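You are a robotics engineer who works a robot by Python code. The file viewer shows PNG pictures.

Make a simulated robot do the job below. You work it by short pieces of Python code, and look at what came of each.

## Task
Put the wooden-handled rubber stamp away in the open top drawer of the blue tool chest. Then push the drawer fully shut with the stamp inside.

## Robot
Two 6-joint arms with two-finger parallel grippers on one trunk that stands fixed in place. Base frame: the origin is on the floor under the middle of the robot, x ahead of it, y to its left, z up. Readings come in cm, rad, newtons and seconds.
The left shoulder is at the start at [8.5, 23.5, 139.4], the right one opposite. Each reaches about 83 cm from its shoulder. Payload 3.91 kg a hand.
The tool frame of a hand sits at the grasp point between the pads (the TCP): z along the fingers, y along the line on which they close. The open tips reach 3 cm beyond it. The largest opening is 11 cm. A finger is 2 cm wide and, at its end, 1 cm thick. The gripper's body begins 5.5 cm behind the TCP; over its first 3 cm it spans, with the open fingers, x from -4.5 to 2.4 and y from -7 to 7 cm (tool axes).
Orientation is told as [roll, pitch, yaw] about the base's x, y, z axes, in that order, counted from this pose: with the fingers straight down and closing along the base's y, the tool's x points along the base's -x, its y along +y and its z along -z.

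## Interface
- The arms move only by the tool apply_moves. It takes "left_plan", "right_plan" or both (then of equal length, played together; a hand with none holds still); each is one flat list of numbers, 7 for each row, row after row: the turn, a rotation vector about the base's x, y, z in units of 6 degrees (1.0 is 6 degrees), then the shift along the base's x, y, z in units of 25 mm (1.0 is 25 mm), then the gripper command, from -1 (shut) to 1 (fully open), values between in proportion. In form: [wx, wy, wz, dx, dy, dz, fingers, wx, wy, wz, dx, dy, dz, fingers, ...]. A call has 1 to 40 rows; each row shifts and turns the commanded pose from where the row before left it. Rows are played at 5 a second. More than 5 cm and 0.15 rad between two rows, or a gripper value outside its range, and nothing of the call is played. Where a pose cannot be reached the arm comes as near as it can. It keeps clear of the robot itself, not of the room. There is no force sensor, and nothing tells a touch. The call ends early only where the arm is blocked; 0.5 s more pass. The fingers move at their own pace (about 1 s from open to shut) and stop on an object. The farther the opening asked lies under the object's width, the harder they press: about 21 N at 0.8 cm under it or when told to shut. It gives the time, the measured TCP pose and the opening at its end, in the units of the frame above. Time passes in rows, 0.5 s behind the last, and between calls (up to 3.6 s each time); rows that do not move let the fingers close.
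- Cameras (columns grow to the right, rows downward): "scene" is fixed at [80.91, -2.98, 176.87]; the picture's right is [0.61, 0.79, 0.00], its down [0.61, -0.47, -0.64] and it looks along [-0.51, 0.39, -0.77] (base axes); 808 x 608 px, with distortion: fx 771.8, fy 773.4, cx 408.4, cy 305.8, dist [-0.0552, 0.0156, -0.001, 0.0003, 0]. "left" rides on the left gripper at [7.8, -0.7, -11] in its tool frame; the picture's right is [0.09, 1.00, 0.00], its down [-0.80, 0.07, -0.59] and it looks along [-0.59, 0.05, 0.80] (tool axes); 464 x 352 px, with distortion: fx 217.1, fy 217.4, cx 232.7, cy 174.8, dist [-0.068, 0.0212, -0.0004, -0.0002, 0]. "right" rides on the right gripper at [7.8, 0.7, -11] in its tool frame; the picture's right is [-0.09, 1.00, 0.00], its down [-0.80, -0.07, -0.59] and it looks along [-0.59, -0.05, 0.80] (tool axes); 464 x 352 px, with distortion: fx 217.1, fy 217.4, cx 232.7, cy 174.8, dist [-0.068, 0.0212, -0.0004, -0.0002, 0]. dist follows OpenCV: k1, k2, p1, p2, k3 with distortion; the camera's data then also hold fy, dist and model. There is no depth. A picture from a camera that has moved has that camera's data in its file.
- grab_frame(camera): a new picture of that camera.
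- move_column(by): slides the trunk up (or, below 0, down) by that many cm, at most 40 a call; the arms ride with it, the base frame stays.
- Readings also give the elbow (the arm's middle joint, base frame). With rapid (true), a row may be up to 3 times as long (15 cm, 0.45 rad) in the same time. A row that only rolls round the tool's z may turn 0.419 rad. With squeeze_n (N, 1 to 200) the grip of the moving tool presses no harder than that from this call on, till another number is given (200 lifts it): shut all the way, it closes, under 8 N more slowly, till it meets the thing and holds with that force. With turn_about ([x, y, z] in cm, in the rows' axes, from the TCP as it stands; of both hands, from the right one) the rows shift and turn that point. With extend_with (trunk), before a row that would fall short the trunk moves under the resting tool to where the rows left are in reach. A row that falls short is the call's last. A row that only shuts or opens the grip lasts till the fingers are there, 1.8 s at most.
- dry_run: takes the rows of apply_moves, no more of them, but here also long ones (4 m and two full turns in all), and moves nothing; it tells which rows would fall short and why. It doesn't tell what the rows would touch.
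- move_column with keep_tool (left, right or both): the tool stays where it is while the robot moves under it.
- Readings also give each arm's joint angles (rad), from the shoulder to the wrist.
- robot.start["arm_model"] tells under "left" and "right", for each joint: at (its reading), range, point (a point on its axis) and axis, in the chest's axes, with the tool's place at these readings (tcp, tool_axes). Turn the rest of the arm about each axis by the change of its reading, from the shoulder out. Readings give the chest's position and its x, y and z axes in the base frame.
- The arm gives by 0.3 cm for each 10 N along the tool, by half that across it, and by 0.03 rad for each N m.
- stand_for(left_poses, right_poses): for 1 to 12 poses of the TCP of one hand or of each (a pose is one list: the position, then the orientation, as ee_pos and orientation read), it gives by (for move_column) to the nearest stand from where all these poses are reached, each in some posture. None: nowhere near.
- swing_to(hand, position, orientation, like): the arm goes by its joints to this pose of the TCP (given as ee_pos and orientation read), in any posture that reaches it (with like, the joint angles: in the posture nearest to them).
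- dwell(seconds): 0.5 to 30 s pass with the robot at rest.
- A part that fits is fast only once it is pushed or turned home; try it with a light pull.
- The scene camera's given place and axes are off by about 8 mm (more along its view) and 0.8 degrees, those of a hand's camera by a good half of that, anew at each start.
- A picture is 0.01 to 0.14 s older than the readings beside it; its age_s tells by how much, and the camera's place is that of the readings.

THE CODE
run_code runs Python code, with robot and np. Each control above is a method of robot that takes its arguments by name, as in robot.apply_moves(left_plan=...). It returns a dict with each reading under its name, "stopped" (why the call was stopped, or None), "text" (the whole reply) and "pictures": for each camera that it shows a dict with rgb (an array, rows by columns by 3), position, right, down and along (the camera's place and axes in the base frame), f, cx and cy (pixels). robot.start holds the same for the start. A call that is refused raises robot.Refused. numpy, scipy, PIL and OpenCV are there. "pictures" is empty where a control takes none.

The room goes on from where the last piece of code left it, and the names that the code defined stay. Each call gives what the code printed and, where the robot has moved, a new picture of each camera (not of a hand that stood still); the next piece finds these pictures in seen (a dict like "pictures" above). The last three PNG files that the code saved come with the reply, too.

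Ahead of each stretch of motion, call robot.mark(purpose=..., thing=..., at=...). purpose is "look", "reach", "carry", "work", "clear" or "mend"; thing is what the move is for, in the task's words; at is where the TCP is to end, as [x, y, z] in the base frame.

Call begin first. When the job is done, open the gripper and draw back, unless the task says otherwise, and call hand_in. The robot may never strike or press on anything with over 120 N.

Request:
begin()

```text
The code runs in /workdir/runs/start0.
t: 0.0
left_ee_pos: [40.95, 47.12, 123.47]
left_orientation: [-0.001, 0.002, 0.0]
left_grip_width: 11.02
left_joint angles: [0.302, 1.351, 0.0, 1.948, 1.484, -1.918, 0.469]
left_elbow: [14.92, 57.22, 133.31]
right_ee_pos: [59.09, 3.55, 112.33]
right_orientation: [0.001, -0.001, -0.002]
right_grip_width: 11.01
right_joint angles: [0.953, -0.346, 0.0, 1.112, -0.122, -2.025, 0.426]
right_elbow: [34.25, -7.84, 120.46]
trunk travel left (down, up): [-88.8, 5.2]
chest position: [0.59, 0.37, 139.3]
chest axes: [[1.0, 0.0, -0.004], [0.0, 1.0, -0.0028], [0.004, 0.0028, 1.0]]
at 0 s; pictures: scene, right, left
```

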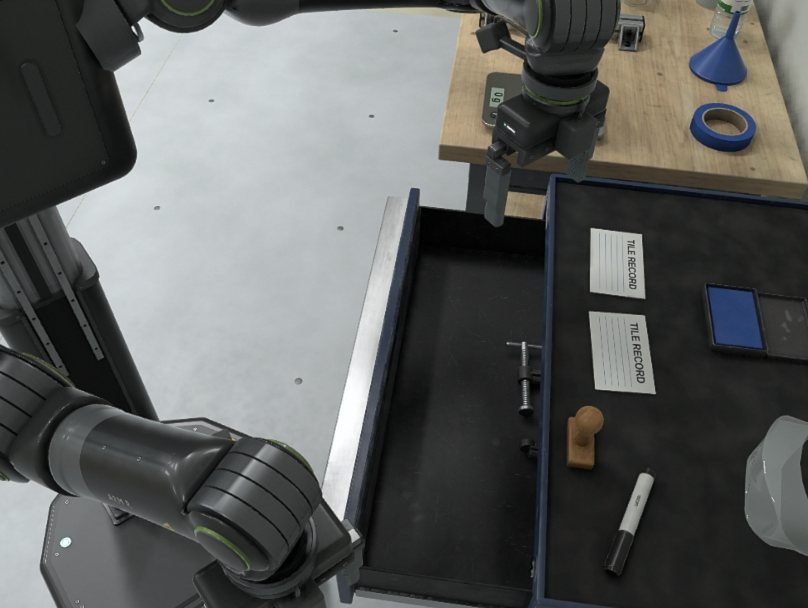

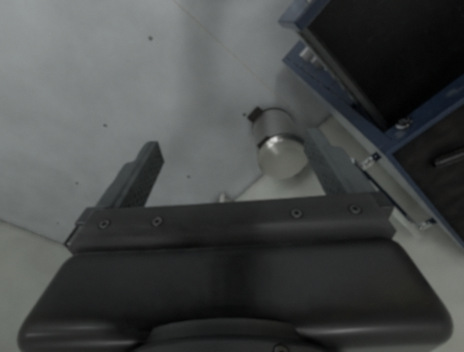

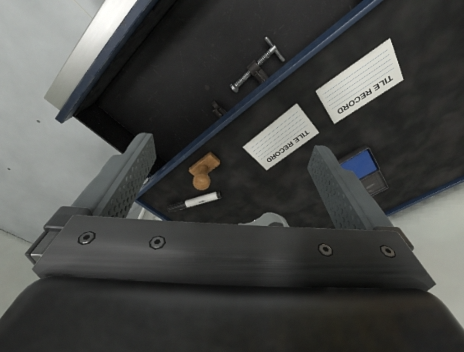

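```python
import cv2, json
from PIL import Image
s=robot.start
for k,v in s.items():
    if k!='pictures': print(k, v)
for c,p in s['pictures'].items():
    print(c,{k:v for k,v in p.items() if k!='rgb'})
def save(p,name,box=None,sc=2,gamma=1.0):
    im=p['rgb'] if isinstance(p,dict) else p
    if box: im=im[box[1]:box[3],box[0]:box[2]]
    im=(255*(im/255.)**gamma).astype(np.uint8)
    im=cv2.resize(im,None,fx=sc,fy=sc,interpolation=cv2.INTER_CUBIC)
    Image.fromarray(im).save(name)
save(s['pictures']['scene'],'a.png',(300,160,808,608),2.5,0.7)
save(s['pictures']['left'],'b.png',None,3,0.7)
save(s['pictures']['right'],'c.png',None,3,0.7)
```

```text
stopped None
text t: 0.0
left_ee_pos: [40.95, 47.12, 123.47]
left_orientation: [-0.001, 0.002, 0.0]
left_grip_width: 11.02
left_joint angles: [0.302, 1.351, 0.0, 1.948, 1.484, -1.918, 0.469]
left_elbow: [14.92, 57.22, 133.31]
right_ee_pos: [59.09, 3.55, 112.33]
right_orientation: [0.001, -0.001, -0.002]
right_grip_width: 11.01
right_joint angles: [0.953, -0.346, 0.0, 1.112, -0.122, -2.025, 0.426]
right_elbow: [34.25, -7.84, 120.46]
trunk travel left (down, up): [-88.8, 5.2]
chest position: [0.59, 0.37, 139.3]
chest axes: [[1.0, 0.0, -0.004], [0.0, 1.0, -0.0028], [0.004, 0.0028, 1.0]]
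t 0.0
left_ee_pos [40.95, 47.12, 123.47]
left_orientation [-0.001, 0.002, 0.0]
left_grip_width 11.02
left_joint angles [0.302, 1.351, 0.0, 1.948, 1.484, -1.918, 0.469]
left_elbow [14.92, 57.22, 133.31]
right_ee_pos [59.09, 3.55, 112.33]
right_orientation [0.001, -0.001, -0.002]
right_grip_width 11.01
right_joint angles [0.953, -0.346, 0.0, 1.112, -0.122, -2.025, 0.426]
right_elbow [34.25, -7.84, 120.46]
trunk travel left (down, up) [-88.8, 5.2]
chest position [0.59, 0.37, 139.3]
chest axes [[1.0, 0.0, -0.004], [0.0, 1.0, -0.0028], [0.004, 0.0028, 1.0]]
arm_model {'left': {'at': [0.30159, 1.35019, 0.0, 1.94814, 1.48388, -1.91742, 0.46862], 'range': [[-1.15192, 2.96706], [-0.40143, 2.56563], [0.0, 0.0], [0.03491, 2.51327], [-2.86234, 2.86234], [-2.00713, 2.00713], [-3.00197, 3.00197]], 'point': [[7.45, 16.12, 0.09], [7.96, 23.1, 0.19], [9.38, 33.29, -1.87], [14.61, 56.94, -6.08], [23.33, 54.73, -3.05], [39.83, 46.32, 3.72], [39.87, 46.34, -1.78]], 'axis': [[0.001, -0.9682, -0.2501], [0.9537, -0.0743, 0.2913], [0.0, 0.0, 0.0], [0.2684, -0.2262, -0.9364], [-0.8368, 0.4268, -0.3429], [-0.4521, -0.8919, -0.0069], [-0.0062, -0.0046, 1.0]], 'slides': [False, False, False, False, False, False, False], 'tcp': [39.95, 46.4, -15.28], 'tool_axes': [[-1.0, 0.0005, -0.0062], [0.0005, 1.0, 0.0046], [0.0062, 0.0046, -1.0]]}, 'right': {'at': [0.95347, -0.34558, 0.0, 1.11247, -0.122, -2.02406, 0.42499], 'range': [[-1.15192, 2.96706], [-0.40143, 2.56563], [0.0, 0.0], [0.03491, 2.51327], [-2.86234, 2.86234], [-2.00713, 2.00713], [-3.00197, 3.00197]], 'point': [[7.45, -16.88, 0.0], [8.86, -23.71, 0.7], [15.97, -19.23, -5.6], [33.72, -8.38, -18.69], [42.0, -4.37, -16.33], [58.09, 2.88, -7.54], [58.13, 2.9, -13.04]], 'axis': [[-0.001, -0.9696, 0.2447], [-0.5758, -0.1996, -0.7929], [0.0, 0.0, 0.0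], [0.4578, -0.8821, -0.1104], [0.816, 0.3677, 0.446], [0.4115, -0.9114, -0.0015], [0.0077, 0.0051, -1.0]], 'slides': [False, False, False, False, False, False, False], 'tcp': [58.24, 2.97, -26.54], 'tool_axes': [[-1.0, 0.0009, -0.0076], [0.0009, 1.0, 0.0051], [0.0077, 0.0051, -1.0]]}}
scene {'position': array([ 80.91,  -2.98, 176.87]), 'right': array([0.6082, 0.7938, 0.    ]), 'down': array([ 0.6104, -0.4677, -0.6392]), 'along': array([-0.5074,  0.3888, -0.769 ]), 'f': 771.8, 'cx': 408.4, 'cy': 305.8, 'fy': 773.4, 'dist': array([-0.0552,  0.0156, -0.001 ,  0.0003,  0.    ]), 'model': 'radial', 'age_s': 0.066}
right {'position': array([ 51.35,   4.37, 123.13]), 'right': array([ 0.0891,  0.996 , -0.0012]), 'down': array([ 0.8017, -0.071 ,  0.5936]), 'along': array([ 0.5911, -0.0539, -0.8047]), 'f': 217.1, 'cx': 232.7, 'cy': 174.8, 'fy': 217.4, 'dist': array([-0.068 ,  0.0212, -0.0004, -0.0002,  0.    ]), 'model': 'radial', 'age_s': 0.028}
left {'position': array([ 33.19,  46.4 , 134.33]), 'right': array([-0.0878,  0.9962, -0.0013]), 'down': array([0.8025, 0.0715, 0.5922]), 'along': array([ 0.59  ,  0.051 , -0.8058]), 'f': 217.1, 'cx': 232.7, 'cy': 174.8, 'fy': 217.4, 'dist': array([-0.068 ,  0.0212, -0.0004, -0.0002,  0.    ]), 'model': 'radial', 'age_s': 0.024}
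at 0 s; pictures: a.png, b.png, c.png
```

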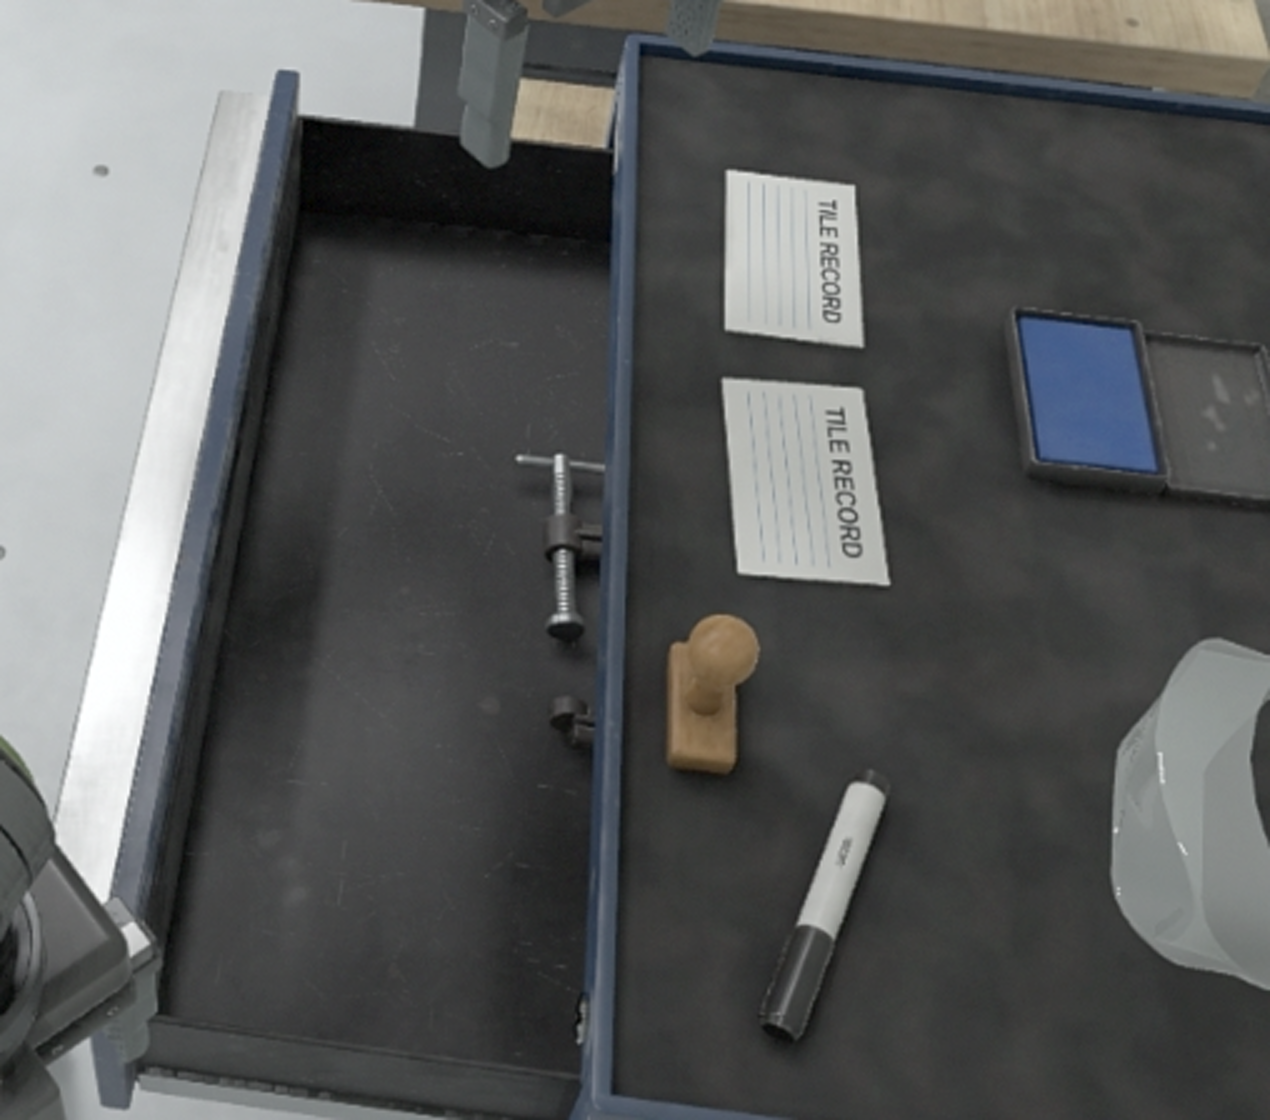

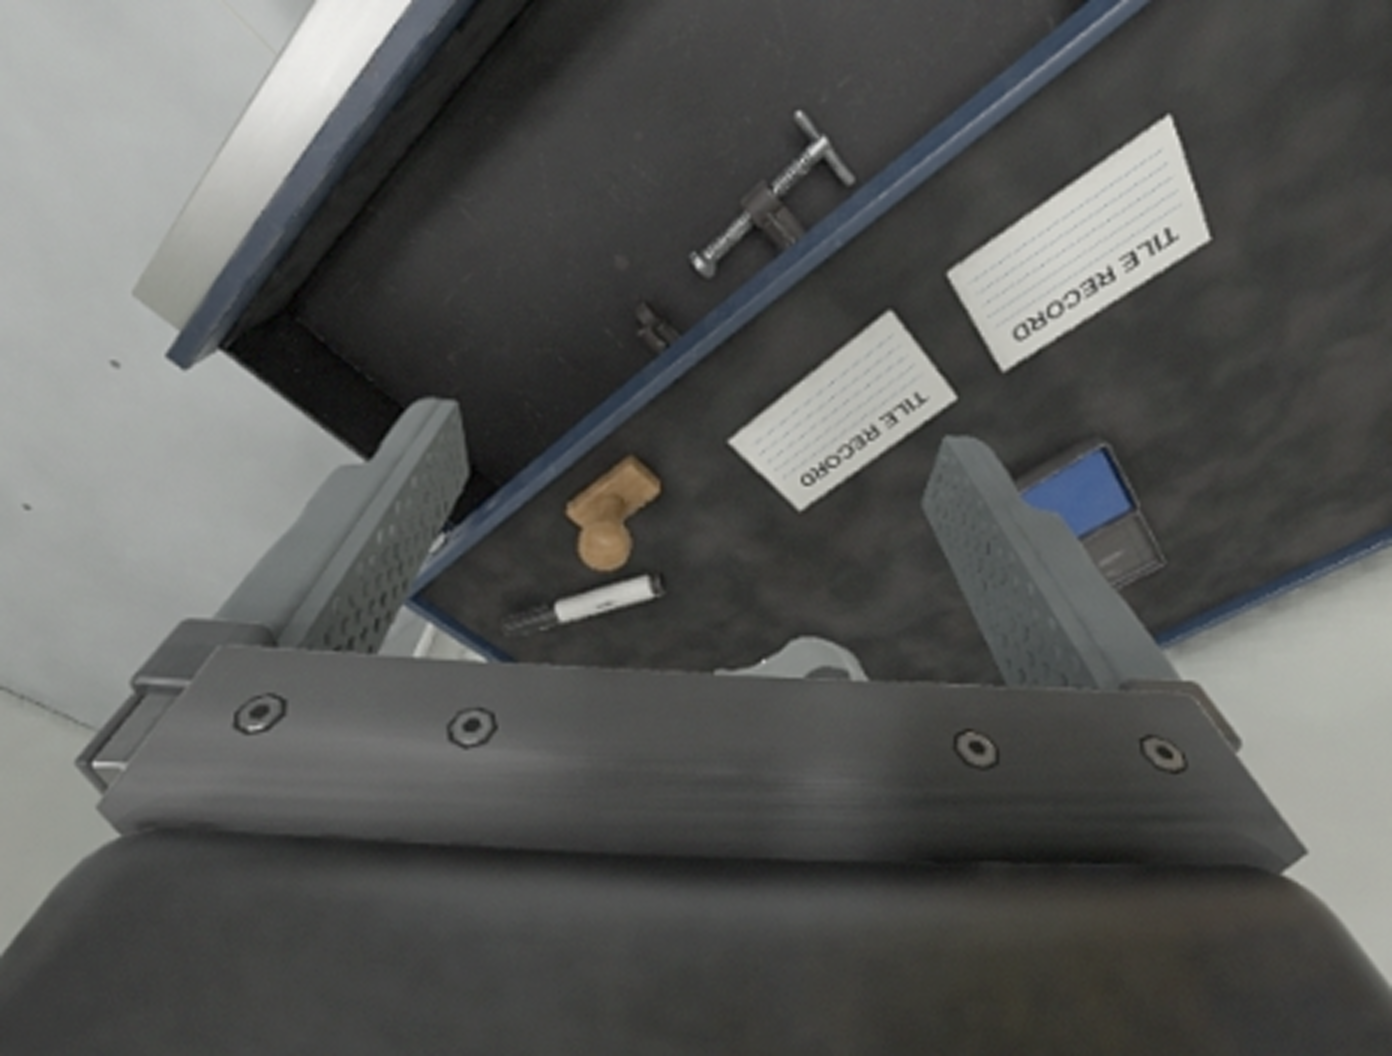

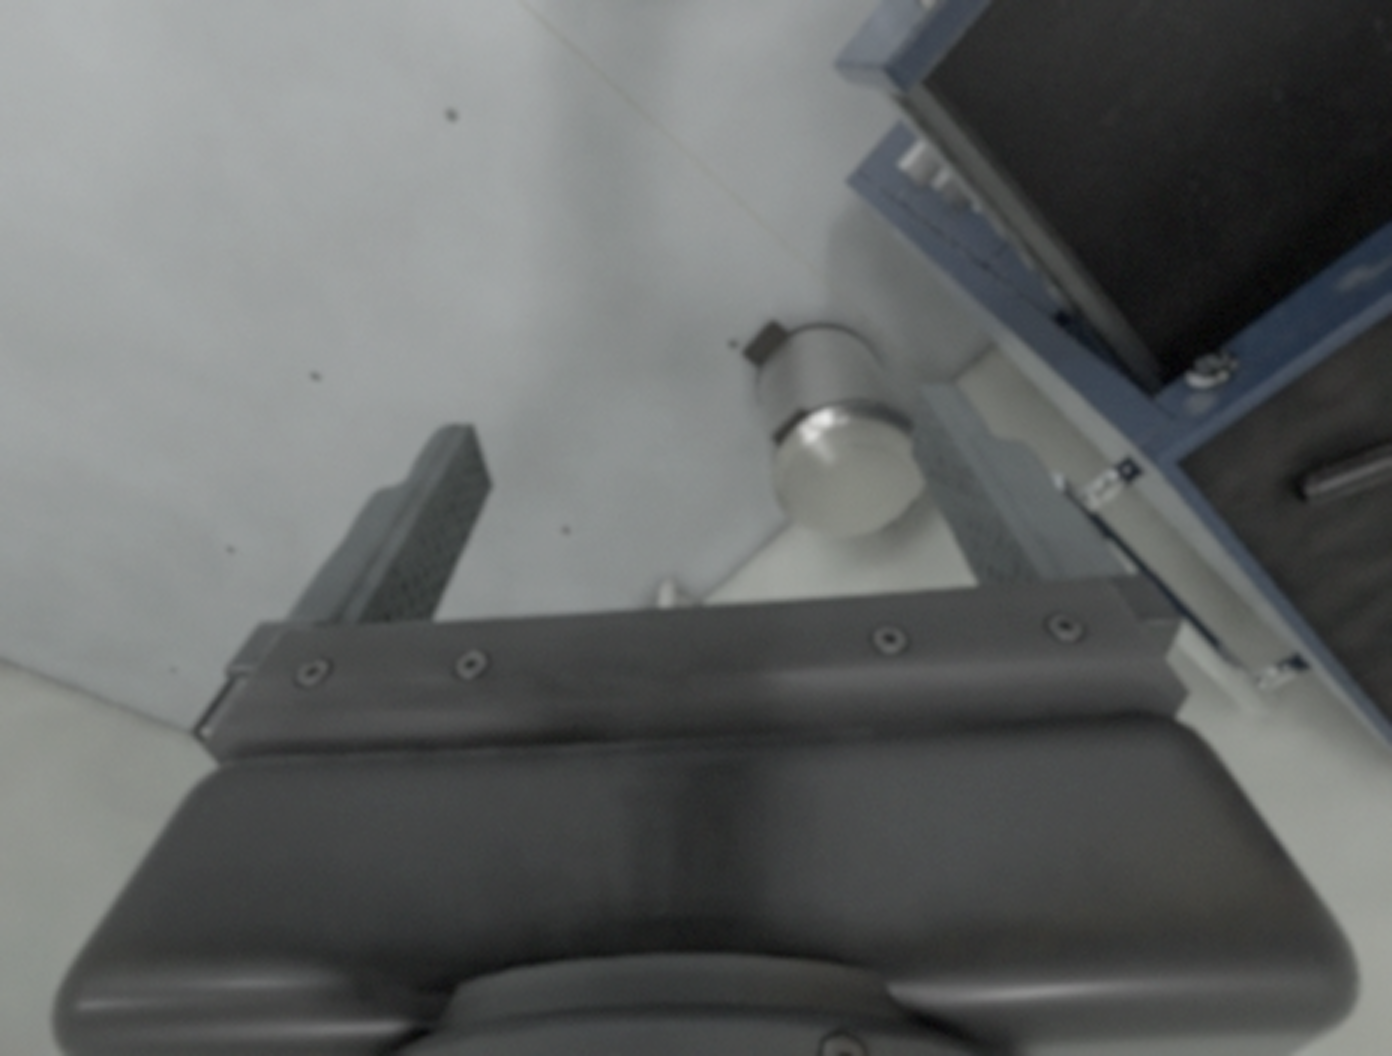

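```python
def ray(p,u,v):
    K=np.array([[p['f'],0,p['cx']],[0,p['fy'],p['cy']],[0,0,1]])
    x,y=cv2.undistortPointsIter(np.array([[[u,v]]],float),K,np.array(p['dist']),None,None,(3,100,1e-9))[0,0]
    d=x*np.array(p['right'])+y*np.array(p['down'])+np.array(p['along'])
    return np.array(p['position'],float),d/np.linalg.norm(d)
def proj(p,X):
    X=np.atleast_2d(X).astype(float)-p['position']
    c=np.stack([X@p['right'],X@p['down'],X@p['along']],1)
    K=np.array([[p['f'],0,p['cx']],[0,p['fy'],p['cy']],[0,0,1]])
    return cv2.projectPoints(c,np.zeros(3),np.zeros(3),K,np.array(p['dist']))[0][:,0]
def tri(*obs):
    A=np.zeros((3,3));b=np.zeros(3);rs=[]
    for p,u,v in obs:
        o,d=ray(p,u,v);M=np.eye(3)-np.outer(d,d);A+=M;b+=M@o;rs.append((o,M))
    X=np.linalg.solve(A,b)
    return X,[round(float(np.linalg.norm(M@(X-o))),2) for o,M in rs]
def onz(p,u,v,z):
    o,d=ray(p,u,v);return o+d*(z-o[2])/d[2]
np.set_printoptions(precision=2,suppress=True)
S0=s['pictures']['scene'];L0=s['pictures']['left'];R0=s['pictures']['right']
def sa(x,y): return (S0,300+(x+.5)/2.5-.5,160+(y+.5)/2.5-.5)
def lb(x,y): return (L0,(x+.5)/3-.5,(y+.5)/3-.5)
def rc(x,y): return (R0,(x+.5)/3-.5,(y+.5)/3-.5)
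pts={'c1a':[sa(727,170),lb(1171,114)],'c1b':[sa(855,185),lb(1212,240)],'c1c':[sa(864,347),lb(1002,372)],'c1d':[sa(725,330),lb(946,272)],
'c2a':[sa(722,379),lb(891,309)],'c2b':[sa(862,388),lb(958,398)],'c2c':[sa(890,585),lb(800,511)],'c2d':[sa(738,573),lb(727,441)],
'knob':[sa(723,650),lb(604,543)],'clampT':[sa(520,459),lb(800,116)],'clamppad':[sa(565,626),lb(703,264)],'clampscrewend':[sa(560,458),lb(822,143)],
'markertip':[sa(875,777),lb(660,584)],'markerend':[sa(778,1030),lb(505,628),rc(1302,490)],
'chestcorner':[sa(592,1103),lb(408,597),rc(1160,458)],
'frontcorner_out':[sa(103,1104),lb(167,355),rc(835,66)],
'frontcorner_in':[sa(130,1107),lb(187,368),rc(886,70)],
}
for k,o in pts.items(): print(k,*tri(*o))
save(S0,'a.png',(540,380,660,500),8,0.7)
save(L0,'b.png',(160,130,260,220),10,0.7)
save(S0,'c.png',(300,440,600,608),4,0.6)
```

```text
c1a [32.63 69.12 96.86] [0.97, 0.97]
c1b [38.11 74.06 97.2 ] [1.0, 1.0]
c1c [46.8  65.31 96.74] [1.04, 1.04]
c1d [41.32 60.2  96.5 ] [1.05, 1.05]
c2a [43.68 57.62 96.41] [1.09, 1.09]
c2b [48.72 63.09 96.73] [1.11, 1.11]
c2c [58.17 54.74 96.53] [1.17, 1.17]
c2d [53.12 49.08 96.49] [1.12, 1.12]
knob [ 57.69  41.79 102.31] [1.1, 1.1]
clampT [35.02 52.49 83.71] [1.11, 1.11]
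clamppad [45.28 46.82 83.46] [1.21, 1.21]
clampscrewend [36.51 54.25 84.04] [1.04, 1.04]
markertip [65.11 45.4  97.37] [1.1, 1.1]
markerend [70.93 33.11 97.14] [1.21, 1.33, 0.27]
chestcorner [68.56 25.23 96.74] [1.64, 1.67, 0.21]
frontcorner_out [52.87  9.43 90.61] [0.74, 0.51, 0.96]
frontcorner_in [53.5  10.87 91.01] [1.41, 0.6, 1.59]
at 0 s; pictures: a.png, b.png, c.png
```

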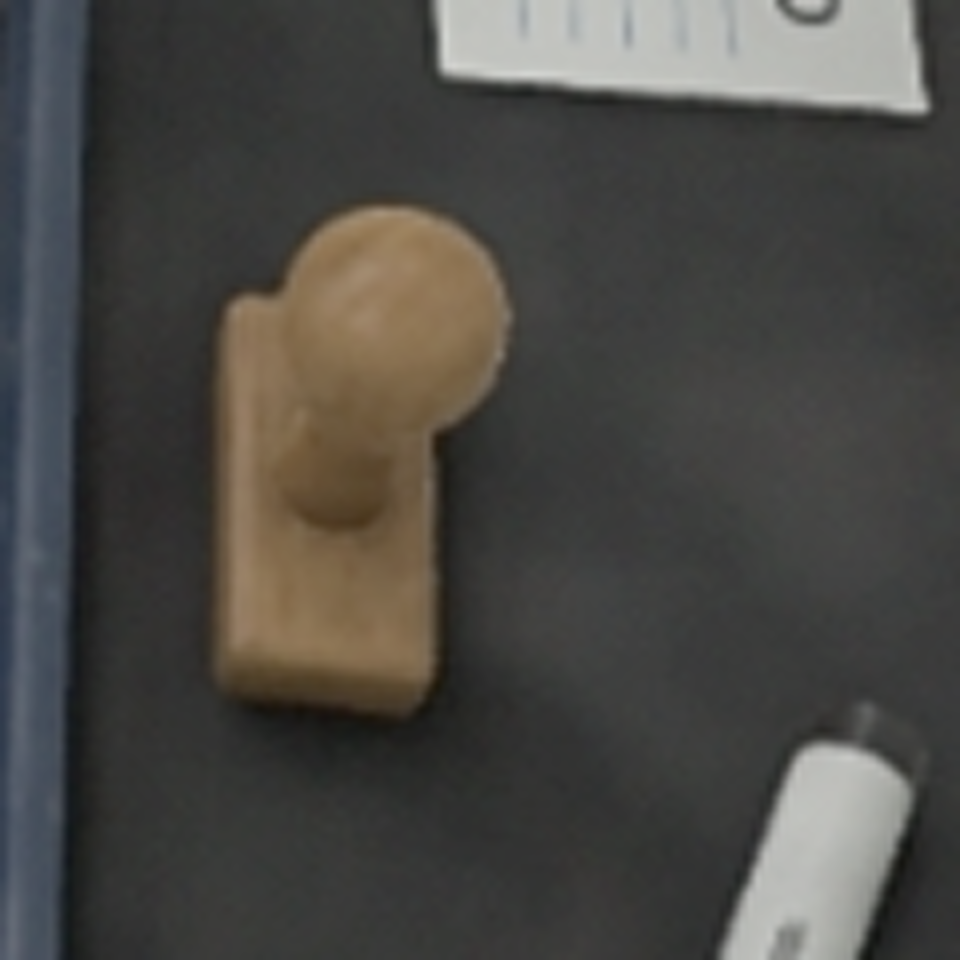

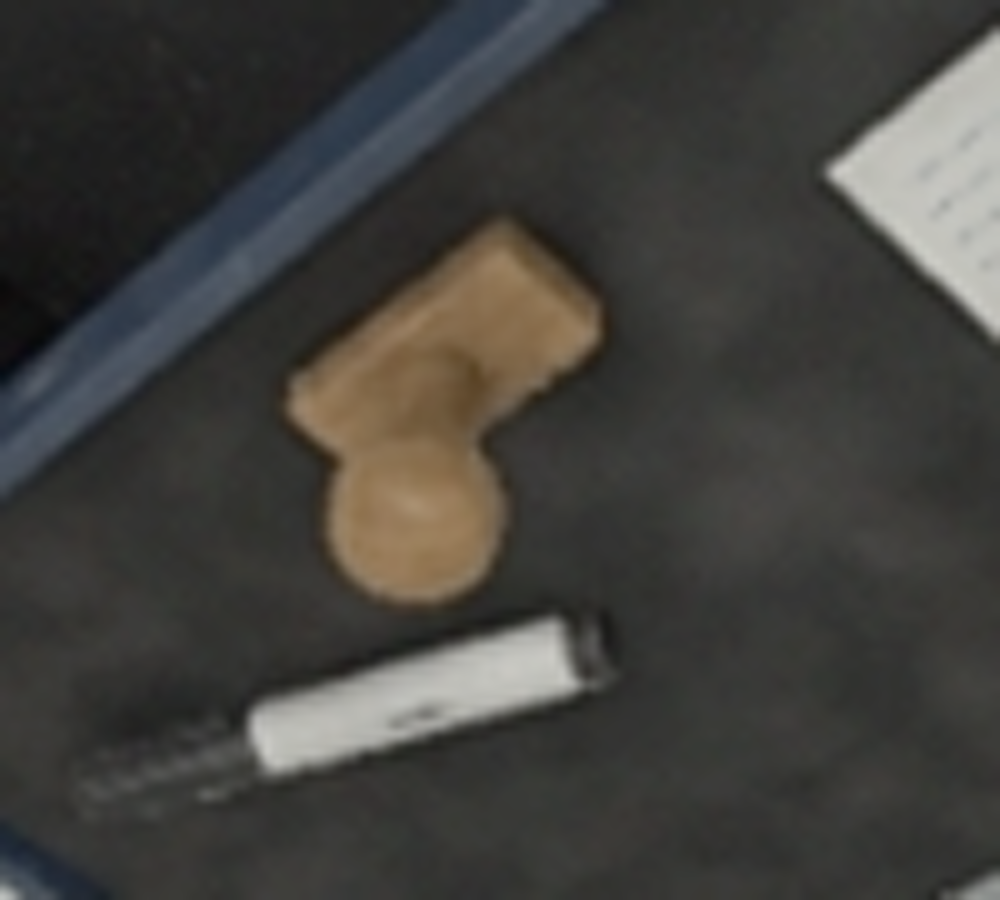

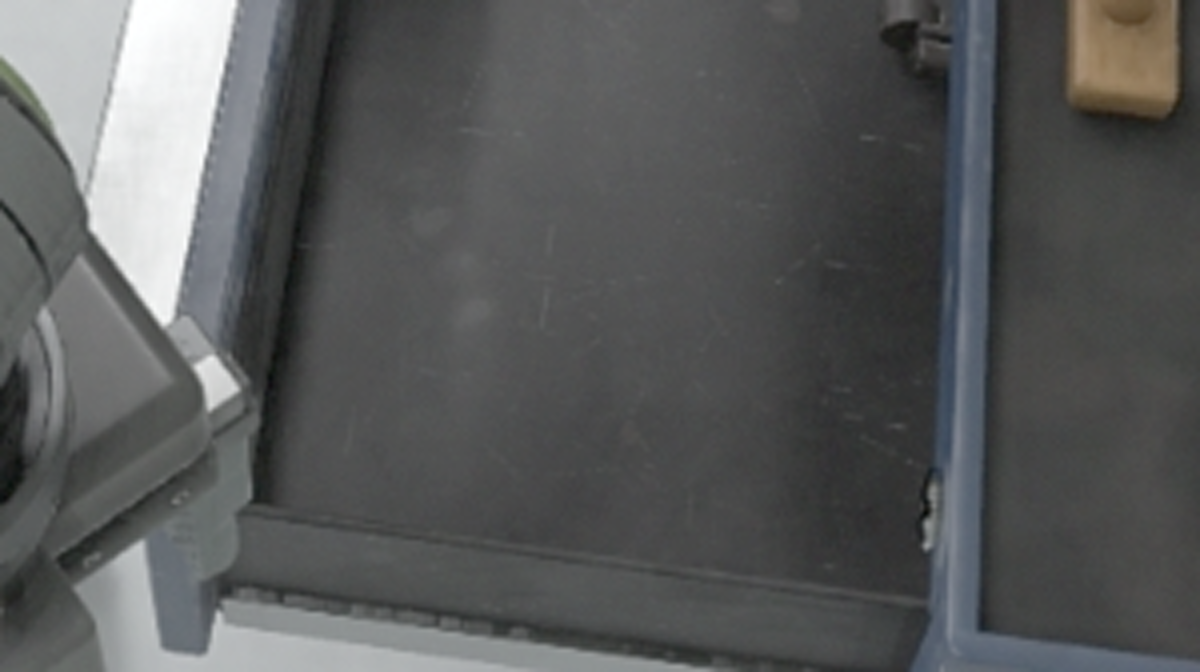

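```python
save(S0,'a.png',(370,120,620,290),5,0.45)
save(L0,'b.png',(30,60,180,230),7,0.45)
save(R0,'c.png',(264,0,464,200),6,0.5)
```

```text
at 0 s; pictures: a.png, b.png, c.png
```

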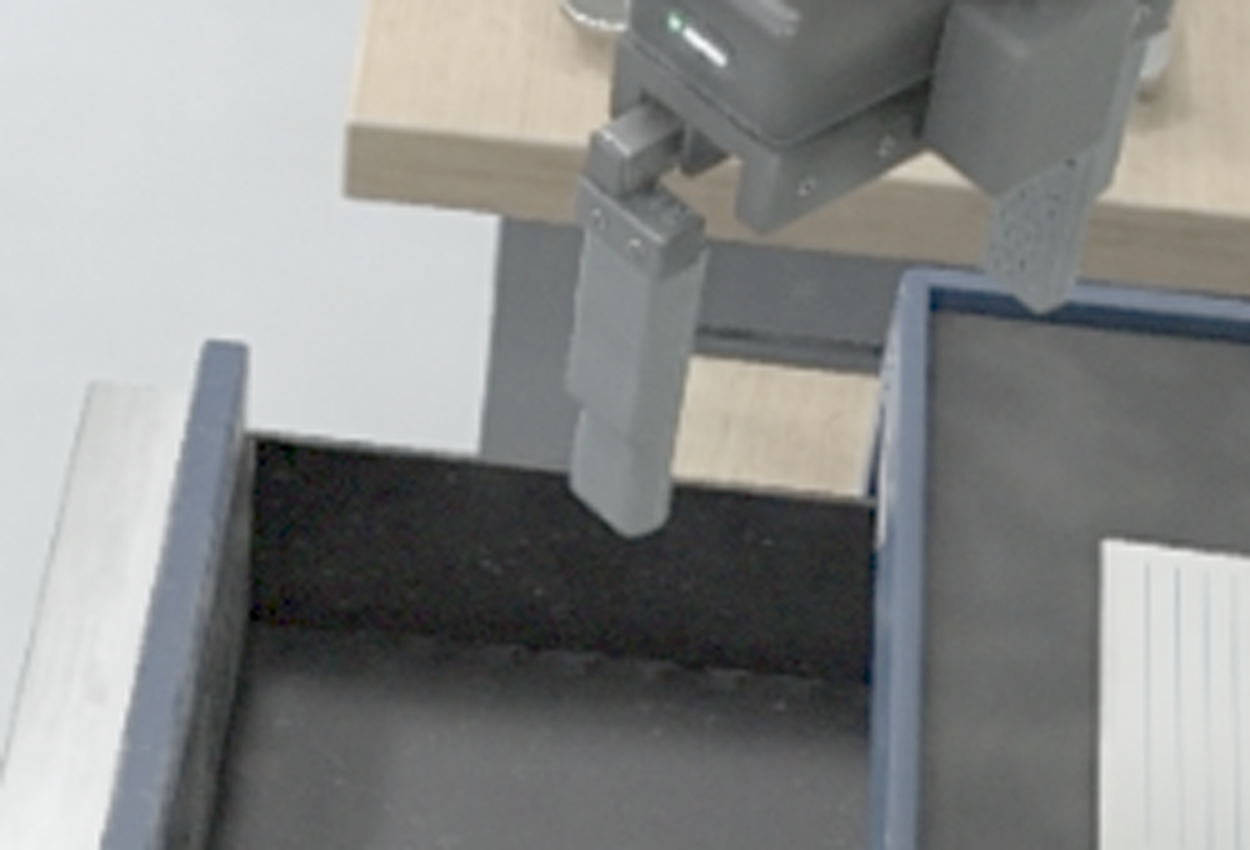

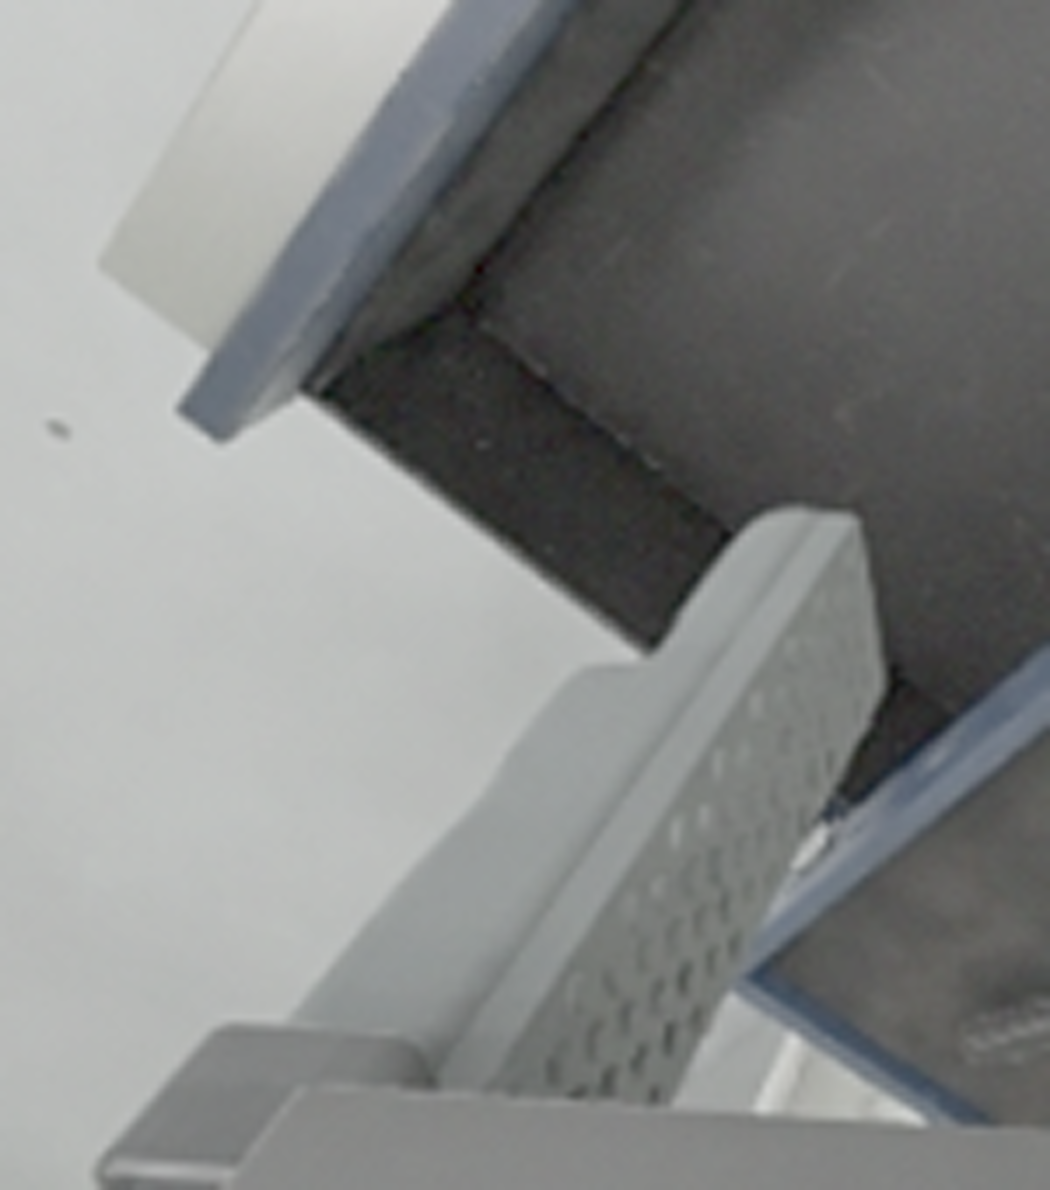

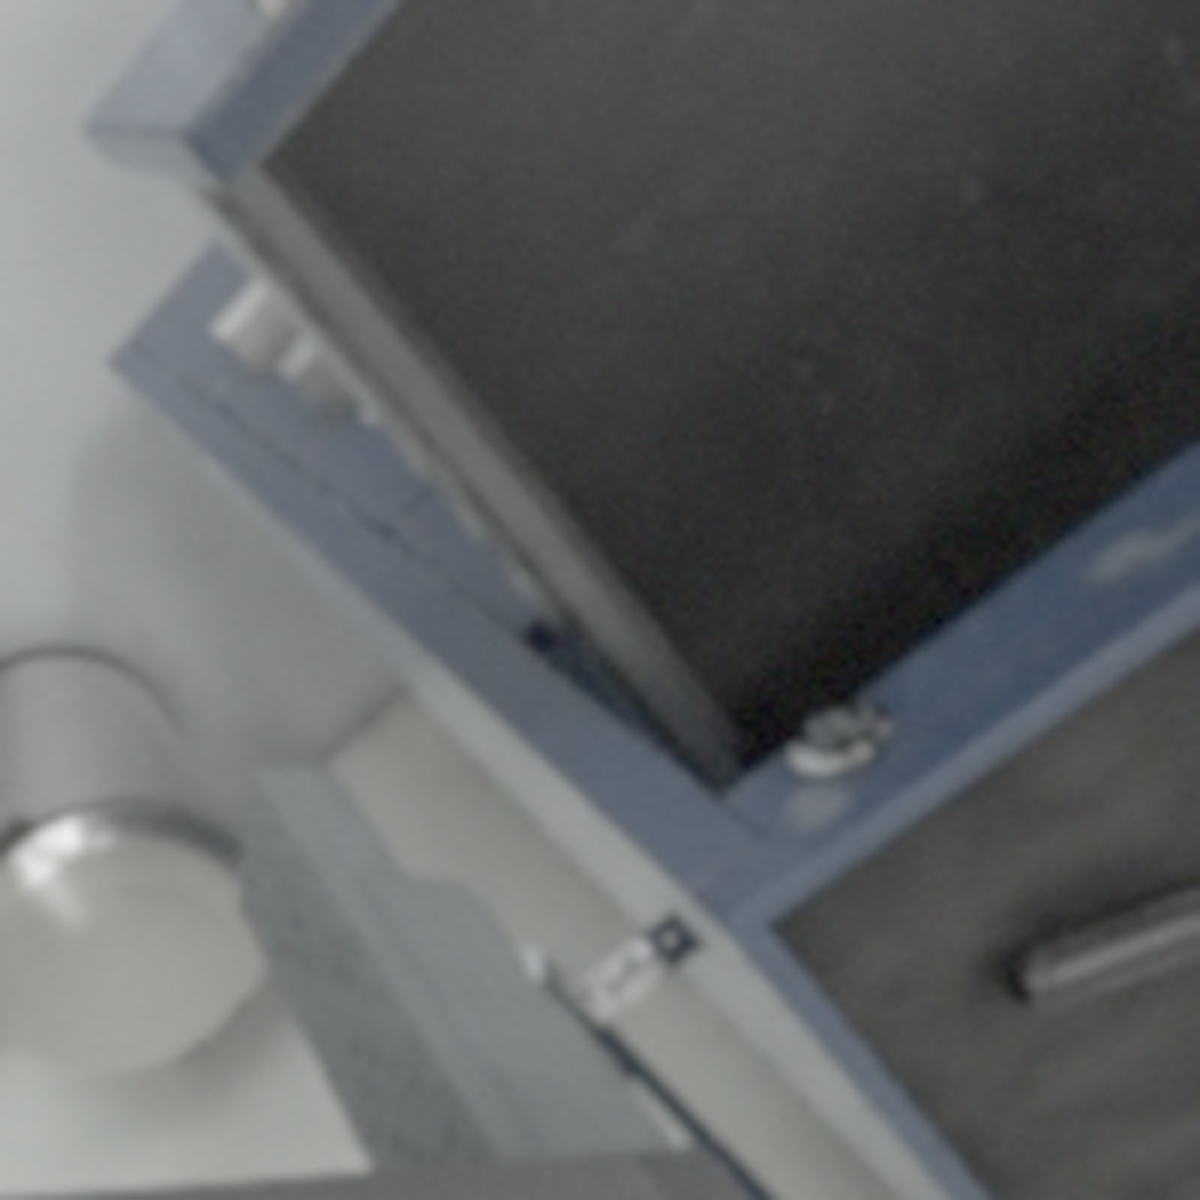

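```python
from scipy.optimize import least_squares
from scipy.spatial.transform import Rotation as Rot
def px(x,y,box,sc): return (box[0]+(x+.5)/sc-.5, box[1]+(y+.5)/sc-.5)
A=lambda x,y:px(x,y,(370,120),5); B=lambda x,y:px(x,y,(300,440),4); C=lambda x,y:px(x,y,(30,60),7); D=lambda x,y:px(x,y,(264,0),6)
SA=lambda x,y:px(x,y,(300,160),2.5); T3=lambda x,y:px(x,y,(0,0),3)
def toolR(rpy): return Rot.from_euler('xyz',rpy).as_matrix()@np.diag([-1,1,-1.])
def corr(p,c):
    # c: 3 rot (camera axes), 3 shift (camera axes)
    M=np.stack([p['right'],p['down'],p['along']],1)
    M2=M@Rot.from_rotvec(c[:3]).as_matrix()
    q=dict(p);q['right'],q['down'],q['along']=M2.T;q['position']=np.array(p['position'])+M@c[3:]
    return q
# finger tip checks
for nm,p,hand in(('L',L0,'left'),('R',R0,'right')):
    Rm=toolR(s[hand+'_orientation']);t=np.array(s[hand+'_ee_pos'])
    P=np.array([[x,y,3] for y in(-5.5,5.5) for x in(1,-1)])
    print(nm,(proj(p,t+P@Rm.T)+.5)*3-.5)
Rm=toolR(s['left_orientation']);t=np.array(s['left_ee_pos'])
P=np.array([[x,y,3] for y in(-6.5,-5.5,5.5,6.5) for x in(1,-1)])
print(np.c_[P,(proj(S0,t+P@Rm.T)-[370,120]+.5)*5-.5])
Rm=toolR(s['right_orientation']);t=np.array(s['right_ee_pos'])
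print(np.c_[P,(proj(S0,t+P@Rm.T)-[300,440]+.5)*4-.5])
```

```text
L [[468.23 390.06]
 [477.58 464.13]
 [933.2  427.49]
 [910.37 496.5 ]]
R [[461.99 427.01]
 [485.01 496.32]
 [928.45 390.31]
 [919.16 464.72]]
[[   1.     -6.5     3.    654.63  485.59]
 [  -1.     -6.5     3.    718.95  538.99]
 [   1.     -5.5     3.    689.89  465.65]
 [  -1.     -5.5     3.    754.32  518.54]
 [   1.      5.5     3.   1055.32  259.08]
 [  -1.      5.5     3.   1120.57  306.77]
 [   1.      6.5     3.   1086.61  241.4 ]
 [  -1.      6.5     3.   1151.9   288.66]]
[[   1.     -6.5     3.   -228.3   866.38]
 [  -1.     -6.5     3.   -179.46  947.32]
 [   1.     -5.5     3.   -186.92  836.68]
 [  -1.     -5.5     3.   -137.71  916.73]
 [   1.      5.5     3.    241.18  528.06]
 [  -1.      5.5     3.    293.72  599.06]
 [   1.      6.5     3.    277.73  501.58]
 [  -1.      6.5     3.    330.52  571.83]]
at 0 s; pictures: none, as the robot has not moved
```

```python
tl=np.array(s['left_ee_pos']);RL=toolR(s['left_orientation']);tr=np.array(s['right_ee_pos']);RR=toolR(s['right_orientation'])
known=[('S',tl+RL@[1,-6.5,3],A(570,487),2),('S',tl+RL@[-1,-6.5,3],A(632,540),2),('S',tl+RL@[-1,-5.5,3],A(668,521),2),
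('S',tl+RL@[1,5.5,3],A(983,268),2),('S',tl+RL@[-1,5.5,3],A(1040,312),2),('S',tl+RL@[-1,6.5,3],A(1073,295),2),
('S',tr+RR@[-1,5.5,3],B(198,582),2),('S',tr+RR@[-1,6.5,3],B(238,560),2),
('L',tl+RL@[1,-5.5,3],T3(458,401),1.5),('L',tl+RL@[-1,-5.5,3],T3(470,471),1.5),('L',tl+RL@[1,5.5,3],T3(946,436),1.5),('L',tl+RL@[-1,5.5,3],T3(921,499),1.5),
('R',tr+RR@[1,-5.5,3],T3(472,424),1.5),('R',tr+RR@[-1,-5.5,3],T3(492,486),1.5),('R',tr+RR@[1,5.5,3],T3(921,384),2),('R',tr+RR@[-1,5.5,3],T3(911,445),3)]
names=['th','ox','oy','zmat','zrim','W','rim','uf','tf','zf','vf0','vf1','vs0','vs1','zs','zfl','uh','zh','vh0','zrail','zfb']
x0=dict(th=0.78,ox=68.5,oy=25,zmat=96,zrim=97.5,W=68,rim=1,uf=-22,tf=1.6,zf=90.7,vf0=1,vf1=67,vs0=3,vs1=65,zs=89,zfl=82.5,uh=-26,zh=89,vh0=3,zrail=91,zfb=82)
free={k:pts[k] for k in ['c1a','c1b','c1c','c1d','c2a','c2b','c2c','c2d','knob','clampT','clamppad','clampscrewend','markertip','markerend']}
cn={id(S0):'S',id(L0):'L',id(R0):'R'}
def W3(m,u,v,z):
    c,s_=np.cos(m['th']),np.sin(m['th'])
    return np.array([m['ox']+u*c-v*s_,m['oy']+u*s_+v*c,z])
def UV(m,X):
    c,s_=np.cos(m['th']),np.sin(m['th']);d=np.array(X[:2])-[m['ox'],m['oy']]
    return np.array([d[0]*c+d[1]*s_,-d[0]*s_+d[1]*c,X[2]])
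def model(m):
    g=lambda *a:W3(m,*a)
    uf,ui=m['uf'],m['uf']+m['tf']
    P=[('S',g(uf,m['vf1'],m['zf']),A(203,341)),('S',g(ui,m['vf1'],m['zf']),A(248,345)),
    ('S',g(uf,m['vf0'],m['zf']),B(161,650)),('S',g(ui,m['vf0'],m['zf']),B(209,654)),
    ('L',g(uf,m['vf0'],m['zf']),C(177,410)),('L',g(ui,m['vf0'],m['zf']),C(221,444)),
    ('R',g(uf,m['vf0'],m['zf']),D(188,137)),('R',g(ui,m['vf0'],m['zf']),D(228,181)),('R',g(uf,m['vf0'],m['zfb']),D(84,130)),
    ('S',g(ui,m['vs1'],m['zs']),A(250,436)),('S',g(ui+.2,m['vs1'],m['zfl']),A(250,620)),
    ('L',g(ui,m['vs0'],m['zs']),C(303,386)),('L',g(ui+.2,m['vs0'],m['zfl']),C(462,305)),
    ('S',g(0,m['W'],m['zrim']),A(905,268)),('S',g(m['rim'],m['W']-m['rim'],m['zrim']),A(930,288)),('S',g(m['rim'],m['W']-m['rim'],m['zmat']),A(930,313)),
    ('S',g(m['rim'],m['rim'],m['zrim']),B(979,631)),('L',g(m['rim'],m['rim'],m['zrim']),C(750,975)),('R',g(m['rim'],m['rim'],m['zrim']),D(772,925)),
    ('R',g(0,0,m['zrim']),D(733,922)),
    ('S',g(m['uh'],m['W']-m['vh0'],m['zh']),A(91,381)),('L',g(m['uh'],m['vh0'],m['zh']),C(97,262))]
    U=g(1,0,0)-g(0,0,0);V=g(0,1,0)-g(0,0,0)
    Ls=[('S',g(0,m['vs1'],m['zs']),U,A(870,503)),('S',g(0,m['vs1'],m['zfl']),U,A(865,685)),
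    ('S',g(0,m['vs0'],m['zfl']),U,B(255,507)),('S',g(0,m['vs0'],m['zfl']),U,B(920,604)),('S',g(0,m['vs0'],m['zs']),U,B(230,590)),('S',g(0,m['vs0'],m['zs']),U,B(800,666)),
    ('L',g(0,m['vs0'],m['zs']),U,C(652,650)),('L',g(0,m['vs0'],m['zfl']),U,C(730,537)),('L',g(0,m['vs0'],m['zfl']),U,C(950,712)),
    ('R',g(0,m['vs0'],m['zfl']),U,D(265,165)),('R',g(0,m['vs0'],m['zfl']),U,D(740,750)),
    ('R',g(0,0,m['zrail']),V,D(725,795)),('R',g(0,0,m['zrail']),V,D(1195,442)),('L',g(0,0,m['zrail']),V,T3(1088,0)),('L',g(0,0,m['zrail']),V,T3(690,324)),
    ('L',g(m['rim'],0,m['zrim']),V,T3(1150,3)),('S',g(m['rim'],0,m['zrim']),V,SA(626,600)),
    ('L',g(m['uh'],0,m['zh']),V,T3(316,2)),('S',g(m['uh'],0,m['zh']),V,SA(58,815)),('L',g(uf,0,m['zf']),V,T3(411,2)),
    ('S',g(0,m['W']-m['rim'],m['zrim']),U,SA(1265,112))]
    return P,Ls
def unpack(x):
    m=dict(zip(names,x[:len(names)]));n=len(names)
    cs={k:x[n+6*i:n+6*i+6] for i,k in enumerate('SLR')}
    F=x[n+18:].reshape(-1,3)
    return m,cs,F
def res(x,verbose=False):
    m,cs,F=unpack(x);cam={k:corr(p,cs[k]) for k,p in zip('SLR',(S0,L0,R0))};r=[]
    for k,X,uv,sg in known: r+=list((proj(cam[k],X)[0]-uv)/sg)
    if verbose: print('known',np.array(r))
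    P,Ls=model(m);n=len(r)
    for k,X,uv in P: r+=list((proj(cam[k],X)[0]-uv)/0.7)
    if verbose: print('P',np.array(r[n:]));n=len(r)
    for k,X,d,uv in Ls:
        o,e=ray(cam[k],*uv);nn=np.cross(d,X-o);nn/=np.linalg.norm(nn);r.append(nn@e*cam[k]['f']/0.7)
    if verbose: print('L',np.array(r[n:]));n=len(r)
    for (nm,ob),X in zip(free.items(),F):
        for p,u,v in ob: r+=list((proj(cam[cn[id(p)]],X)[0]-[u,v])/(0.5 if nm[0]=='c' and nm[1] in '12' else 1))
        if nm[:2] in('c1','c2'): r.append((X[2]-m['zmat']-0.05)/0.1)
    if verbose: print('F',np.array(r[n:]))
    for k,f in zip('SLR',(1,.6,.6)):
        r+=list(cs[k][:3]/(0.012*f))+list(cs[k][3:]/(np.array([.7,.7,1.1])*f))
    r.append((m['vf0']+m['vf1']-m['W'])/0.2);r.append((m['vs0']+m['vs1']-m['W'])/0.2)
    return np.array(r)
xi=np.r_[[x0[k] for k in names],np.zeros(18),np.concatenate([tri(*o)[0] for o in free.values()])]
sol=least_squares(res,xi,loss='soft_l1',x_scale='jac')
m,cs,F=unpack(sol.x);res(sol.x,True)
sd=np.sqrt(np.diag(np.linalg.inv(sol.jac.T@sol.jac)))
for k,e in zip(names,sd): print(k,round(m[k],3),'+-',round(e,2))
for k in cs: print(k,np.degrees(cs[k][:3]),cs[k][3:])
for k,X in zip(free,F): print(k,X,UV(m,X))
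```

```text
known [ 0.13  0.01  0.22  0.15  0.2   0.03 -0.69 -0.37 -0.01  0.1  -0.14  0.02
  0.96  1.32  0.61  0.71 -0.2  -1.11 -0.43  0.52  0.02 -0.71  0.14  1.28
 -0.38 -1.8  -0.06 -0.47  1.    0.36  0.63  1.5 ]
P [  1.88   0.23   3.73   0.59  -6.03 -37.49  -1.8  -35.87   0.54   0.59
   2.72   1.96  -3.52   0.98  -0.25   5.74   0.13  -1.13  -0.12   0.81
  -0.23  -1.15   0.29  -1.07  -2.25  -1.47  -0.72   0.29  -0.41   0.34
  -1.43  -1.92   1.75   0.51  -1.86  -0.14   1.84  -1.4   -0.05  -0.06
  -0.22   0.72  -0.74   0.44]
L [  0.35  -0.61  26.7   24.62 -32.23 -31.25   0.26  -0.81   0.35  -0.06
   2.53  -1.1    0.56   0.13   0.86  -0.16   0.83  -0.37   0.57   1.95
  -0.69]
F [-0.37 -0.24  0.11  0.41 -0.26  0.13 -0.21 -0.21 -0.08 -0.06 -0.21  0.23
  0.35  0.15  0.09 -0.12 -0.01  0.09  0.14 -0.05  0.16 -0.2  -0.28 -0.05
 -0.14  0.2   0.11 -0.08 -0.39  0.23  0.16  0.06 -0.11 -0.38  0.19  0.01
  0.38  0.31 -0.44  0.56 -0.01  0.    0.02  0.01  0.14 -0.01 -0.13 -0.13
  0.29 -0.02 -0.34 -0.31 -0.27  0.02  0.26  0.24 -0.28  0.1   0.48  0.4
 -0.1   0.87 -0.17 -0.83  1.45  0.08]
th 0.784 +- 0.0
ox 69.239 +- 0.17
oy 25.504 +- 0.18
zmat 95.862 +- 0.22
zrim 96.574 +- 0.27
W 67.821 +- 0.42
rim 0.836 +- 0.09
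uf -21.866 +- 0.19
tf 1.697 +- 0.17
zf 91.948 +- 0.37
vf0 1.71 +- 0.2
vf1 66.211 +- 0.46
vs0 4.22 +- 0.23
vs1 63.538 +- 0.48
zs 90.354 +- 0.4
zfl 82.118 +- 0.46
uh -25.397 +- 0.25
zh 92.116 +- 0.83
vh0 4.347 +- 0.74
zrail 92.508 +- 0.4
zfb 80.973 +- 1.33
S [-0.4   0.58 -0.6 ] [ 1.   -0.5  -0.18]
L [ 0.08 -0.01  0.28] [-0.03 -0.24  0.76]
R [-1.12  0.2  -0.71] [-0.11 -0.06 -0.4 ]
c1a [33.27 70.49 95.89] [ 6.31 57.25 95.89]
c1b [38.78 75.82 95.91] [13.98 57.13 95.91]
c1c [47.65 66.56 95.92] [13.71 44.31 95.92]
c1d [42.09 61.22 95.91] [ 6.01 44.46 95.91]
c2a [44.46 58.58 95.9 ] [ 5.82 40.91 95.9 ]
c2b [49.57 64.26 95.93] [13.45 41.33 95.93]
c2c [59.04 55.73 95.93] [14.13 28.6  95.93]
c2d [53.89 50.02 95.97] [ 6.45 28.2  95.97]
knob [ 58.39  42.66 101.92] [  4.43  19.81 101.92]
clampT [35.87 53.37 83.5 ] [-3.94 43.29 83.5 ]
clamppad [46.08 47.74 83.09] [-0.69 32.1  83.09]
clampscrewend [37.36 55.17 83.74] [-1.61 43.52 83.74]
markertip [65.98 46.35 96.91] [12.41 17.06 96.91]
markerend [71.56 34.05 96.65] [ 7.68  4.41 96.65]
at 0 s; pictures: none, as the robot has not moved
```

```python
_model=model
def model(m):
    P,Ls=_model(m);g=lambda *a:W3(m,*a)
    P[2]=('S',g(m['uf'],m['vf0'],m['zfb']),B(161,650));P[3]=('S',g(m['uf']+m['tf'],m['vf0'],m['zfb']),B(209,654))
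    U=Ls[0][2]
    Ls[2]=('S',g(0,m['vs0'],m['zs']),U,B(255,505));Ls[3]=('S',g(0,m['vs0'],m['zs']),U,B(920,602))
    del Ls[4:6]
    return P,Ls
sol=least_squares(res,sol.x,loss='soft_l1',x_scale='jac')
m,cs,F=unpack(sol.x);res(sol.x,True)
sd=np.sqrt(np.diag(np.linalg.inv(sol.jac.T@sol.jac)))
for k,e in zip(names,sd): print(k,round(m[k],3),'+-',round(e,2))
for k in cs: print(k,np.degrees(cs[k][:3]),cs[k][3:])
for k,X in zip(free,F): print(k,X,UV(m,X))
Sc,Lc,Rc=[corr(p,cs[k]) for k,p in zip('SLR',(S0,L0,R0))]
E=lambda x,y:px(x,y,(540,380),8);G=lambda x,y:px(x,y,(160,130),10)
kn,e=tri((Sc,*E(397,318)),(Lc,*G(417,518)));print('knob',kn,UV(m,kn),e)
print('knob dia',226/8/771.8*((kn-Sc['position'])@Sc['along']),176/10/217*((kn-Lc['position'])@Lc['along']))
for z in (97.6,98,98.3):
    print(z,'S',[UV(m,onz(Sc,*E(*q),z))[:2] for q in[(228,295),(225,655),(435,668)]],'L',[UV(m,onz(Lc,*G(*q),z))[:2] for q in[(500,245),(603,335),(285,408)]])
print('bottom',[UV(m,onz(Sc,*E(*q),96.2))[:2] for q in[(215,700),(418,720)]],[UV(m,onz(Lc,*G(*q),96.2))[:2] for q in[(505,213),(605,305),(290,378)]])
```

```text
known [ 0.21 -0.36  0.27 -0.24  0.26 -0.33 -0.43 -0.53  0.23 -0.07  0.11 -0.14
  0.12  0.54 -0.21 -0.04  0.44 -1.09  0.15  0.32 -0.68 -0.64 -0.44  1.19
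 -0.05 -0.89  0.3   0.24 -0.13  0.16  0.08  1.31]
P [ 1.12 -0.04  1.1   0.14  0.4  -0.49  0.1   0.57 -0.2   0.38  0.64  0.76
 -1.2  -0.82  0.78  2.06  0.43 -0.9  -1.71  0.27 -1.66 -0.67 -0.13 -1.2
 -2.15 -1.72 -0.13  0.51  0.15  0.51 -0.97 -1.18  0.2  -0.11 -1.41  0.15
  1.18 -0.92 -0.68  0.58  0.83  0.34  0.05  0.25]
L [ 0.08  0.14  0.21 -1.31  0.39 -1.03  0.13  6.51  5.52 -0.26 -0.2   0.43
  1.52 -0.26  0.28 -0.52 -0.45  0.65 -0.48]
F [-0.08 -0.06  0.02  0.09 -0.06  0.25  0.15 -0.09 -0.35  0.22 -0.22  0.24
  0.36  0.15  0.1  -0.08 -0.15 -0.03  0.17 -0.16  0.14 -0.37 -0.37  0.06
 -0.3   0.17  0.09 -0.08 -0.33  0.19  0.04  0.05  0.01 -0.14  0.1  -0.16
  0.29  0.44 -0.08  0.35 -0.15  0.04  0.19  0.16  0.08 -0.   -0.07 -0.07
  0.13 -0.01 -0.15 -0.14 -0.33  0.03  0.31  0.29 -0.37  0.13  0.68  0.55
 -0.3   0.91  0.15 -0.45  1.4   0.11]
th 0.786 +- 0.0
ox 69.208 +- 0.12
oy 25.429 +- 0.16
zmat 96.019 +- 0.19
zrim 96.808 +- 0.22
W 67.706 +- 0.34
rim 0.831 +- 0.08
uf -21.893 +- 0.14
tf 1.469 +- 0.09
zf 92.898 +- 0.28
vf0 2.289 +- 0.14
vf1 65.368 +- 0.35
vs0 3.908 +- 0.12
vs1 63.858 +- 0.33
zs 90.273 +- 0.26
zfl 81.882 +- 0.32
uh -25.146 +- 0.23
zh 93.258 +- 0.76
vh0 5.224 +- 0.69
zrail 92.924 +- 0.29
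zfb 81.554 +- 0.51
S [-0.17  0.32 -0.76] [ 1.39 -0.06 -0.17]
L [ 0.12 -0.26  0.16] [ 0.05 -0.2   0.57]
R [-0.29 -0.03 -0.05] [-0.01  0.18 -0.63]
c1a [33.17 70.29 96.06] [ 6.28 57.2  96.06]
c1b [38.66 75.58 96.09] [13.91 57.05 96.09]
c1c [47.53 66.39 96.08] [13.68 44.28 96.08]
c1d [42.   61.08 96.05] [ 6.01 44.44 96.05]
c2a [44.38 58.44 96.04] [ 5.82 40.9  96.04]
c2b [49.46 64.11 96.09] [13.42 41.3  96.09]
c2c [58.97 55.62 96.08] [14.13 28.58 96.08]
c2d [53.84 49.92 96.1 ] [ 6.47 28.18 96.1 ]
knob [ 58.39  42.58 102.01] [  4.5   19.77 102.01]
clampT [35.79 53.21 83.69] [-3.96 43.28 83.69]
clamppad [46.   47.61 83.28] [-0.7  32.09 83.28]
clampscrewend [37.27 55.   83.95] [-1.64 43.5  83.95]
markertip [65.94 46.26 97.06] [12.43 17.04 97.06]
markerend [71.57 33.99 96.88] [ 7.72  4.38 96.88]
knob [ 58.42  42.6  102.12] [  4.53  19.77 102.12] [0.0, 0.0]
knob dia 3.1823267671989983 3.2522603765278935
97.6 S [array([ 2.9 , 22.71]), array([ 2.91, 16.62]), array([ 5.93, 16.83])] L [array([ 2.99, 22.82]), array([ 5.81, 22.95]), array([ 2.93, 16.8 ])]
98 S [array([ 2.83, 22.45]), array([ 2.85, 16.4 ]), array([ 5.85, 16.61])] L [array([ 2.84, 23.02]), array([ 5.63, 23.14]), array([ 2.78, 17.06])]
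98.3 S [array([ 2.78, 22.26]), array([ 2.8 , 16.23]), array([ 5.79, 16.44])] L [array([ 2.73, 23.16]), array([ 5.49, 23.29]), array([ 2.67, 17.25])]
bottom [array([ 3.01, 16.65]), array([ 5.97, 16.74])] [array([ 3.04, 22.74]), array([ 5.92, 22.8 ]), array([ 2.99, 16.54])]
at 0 s; pictures: none, as the robot has not moved
```

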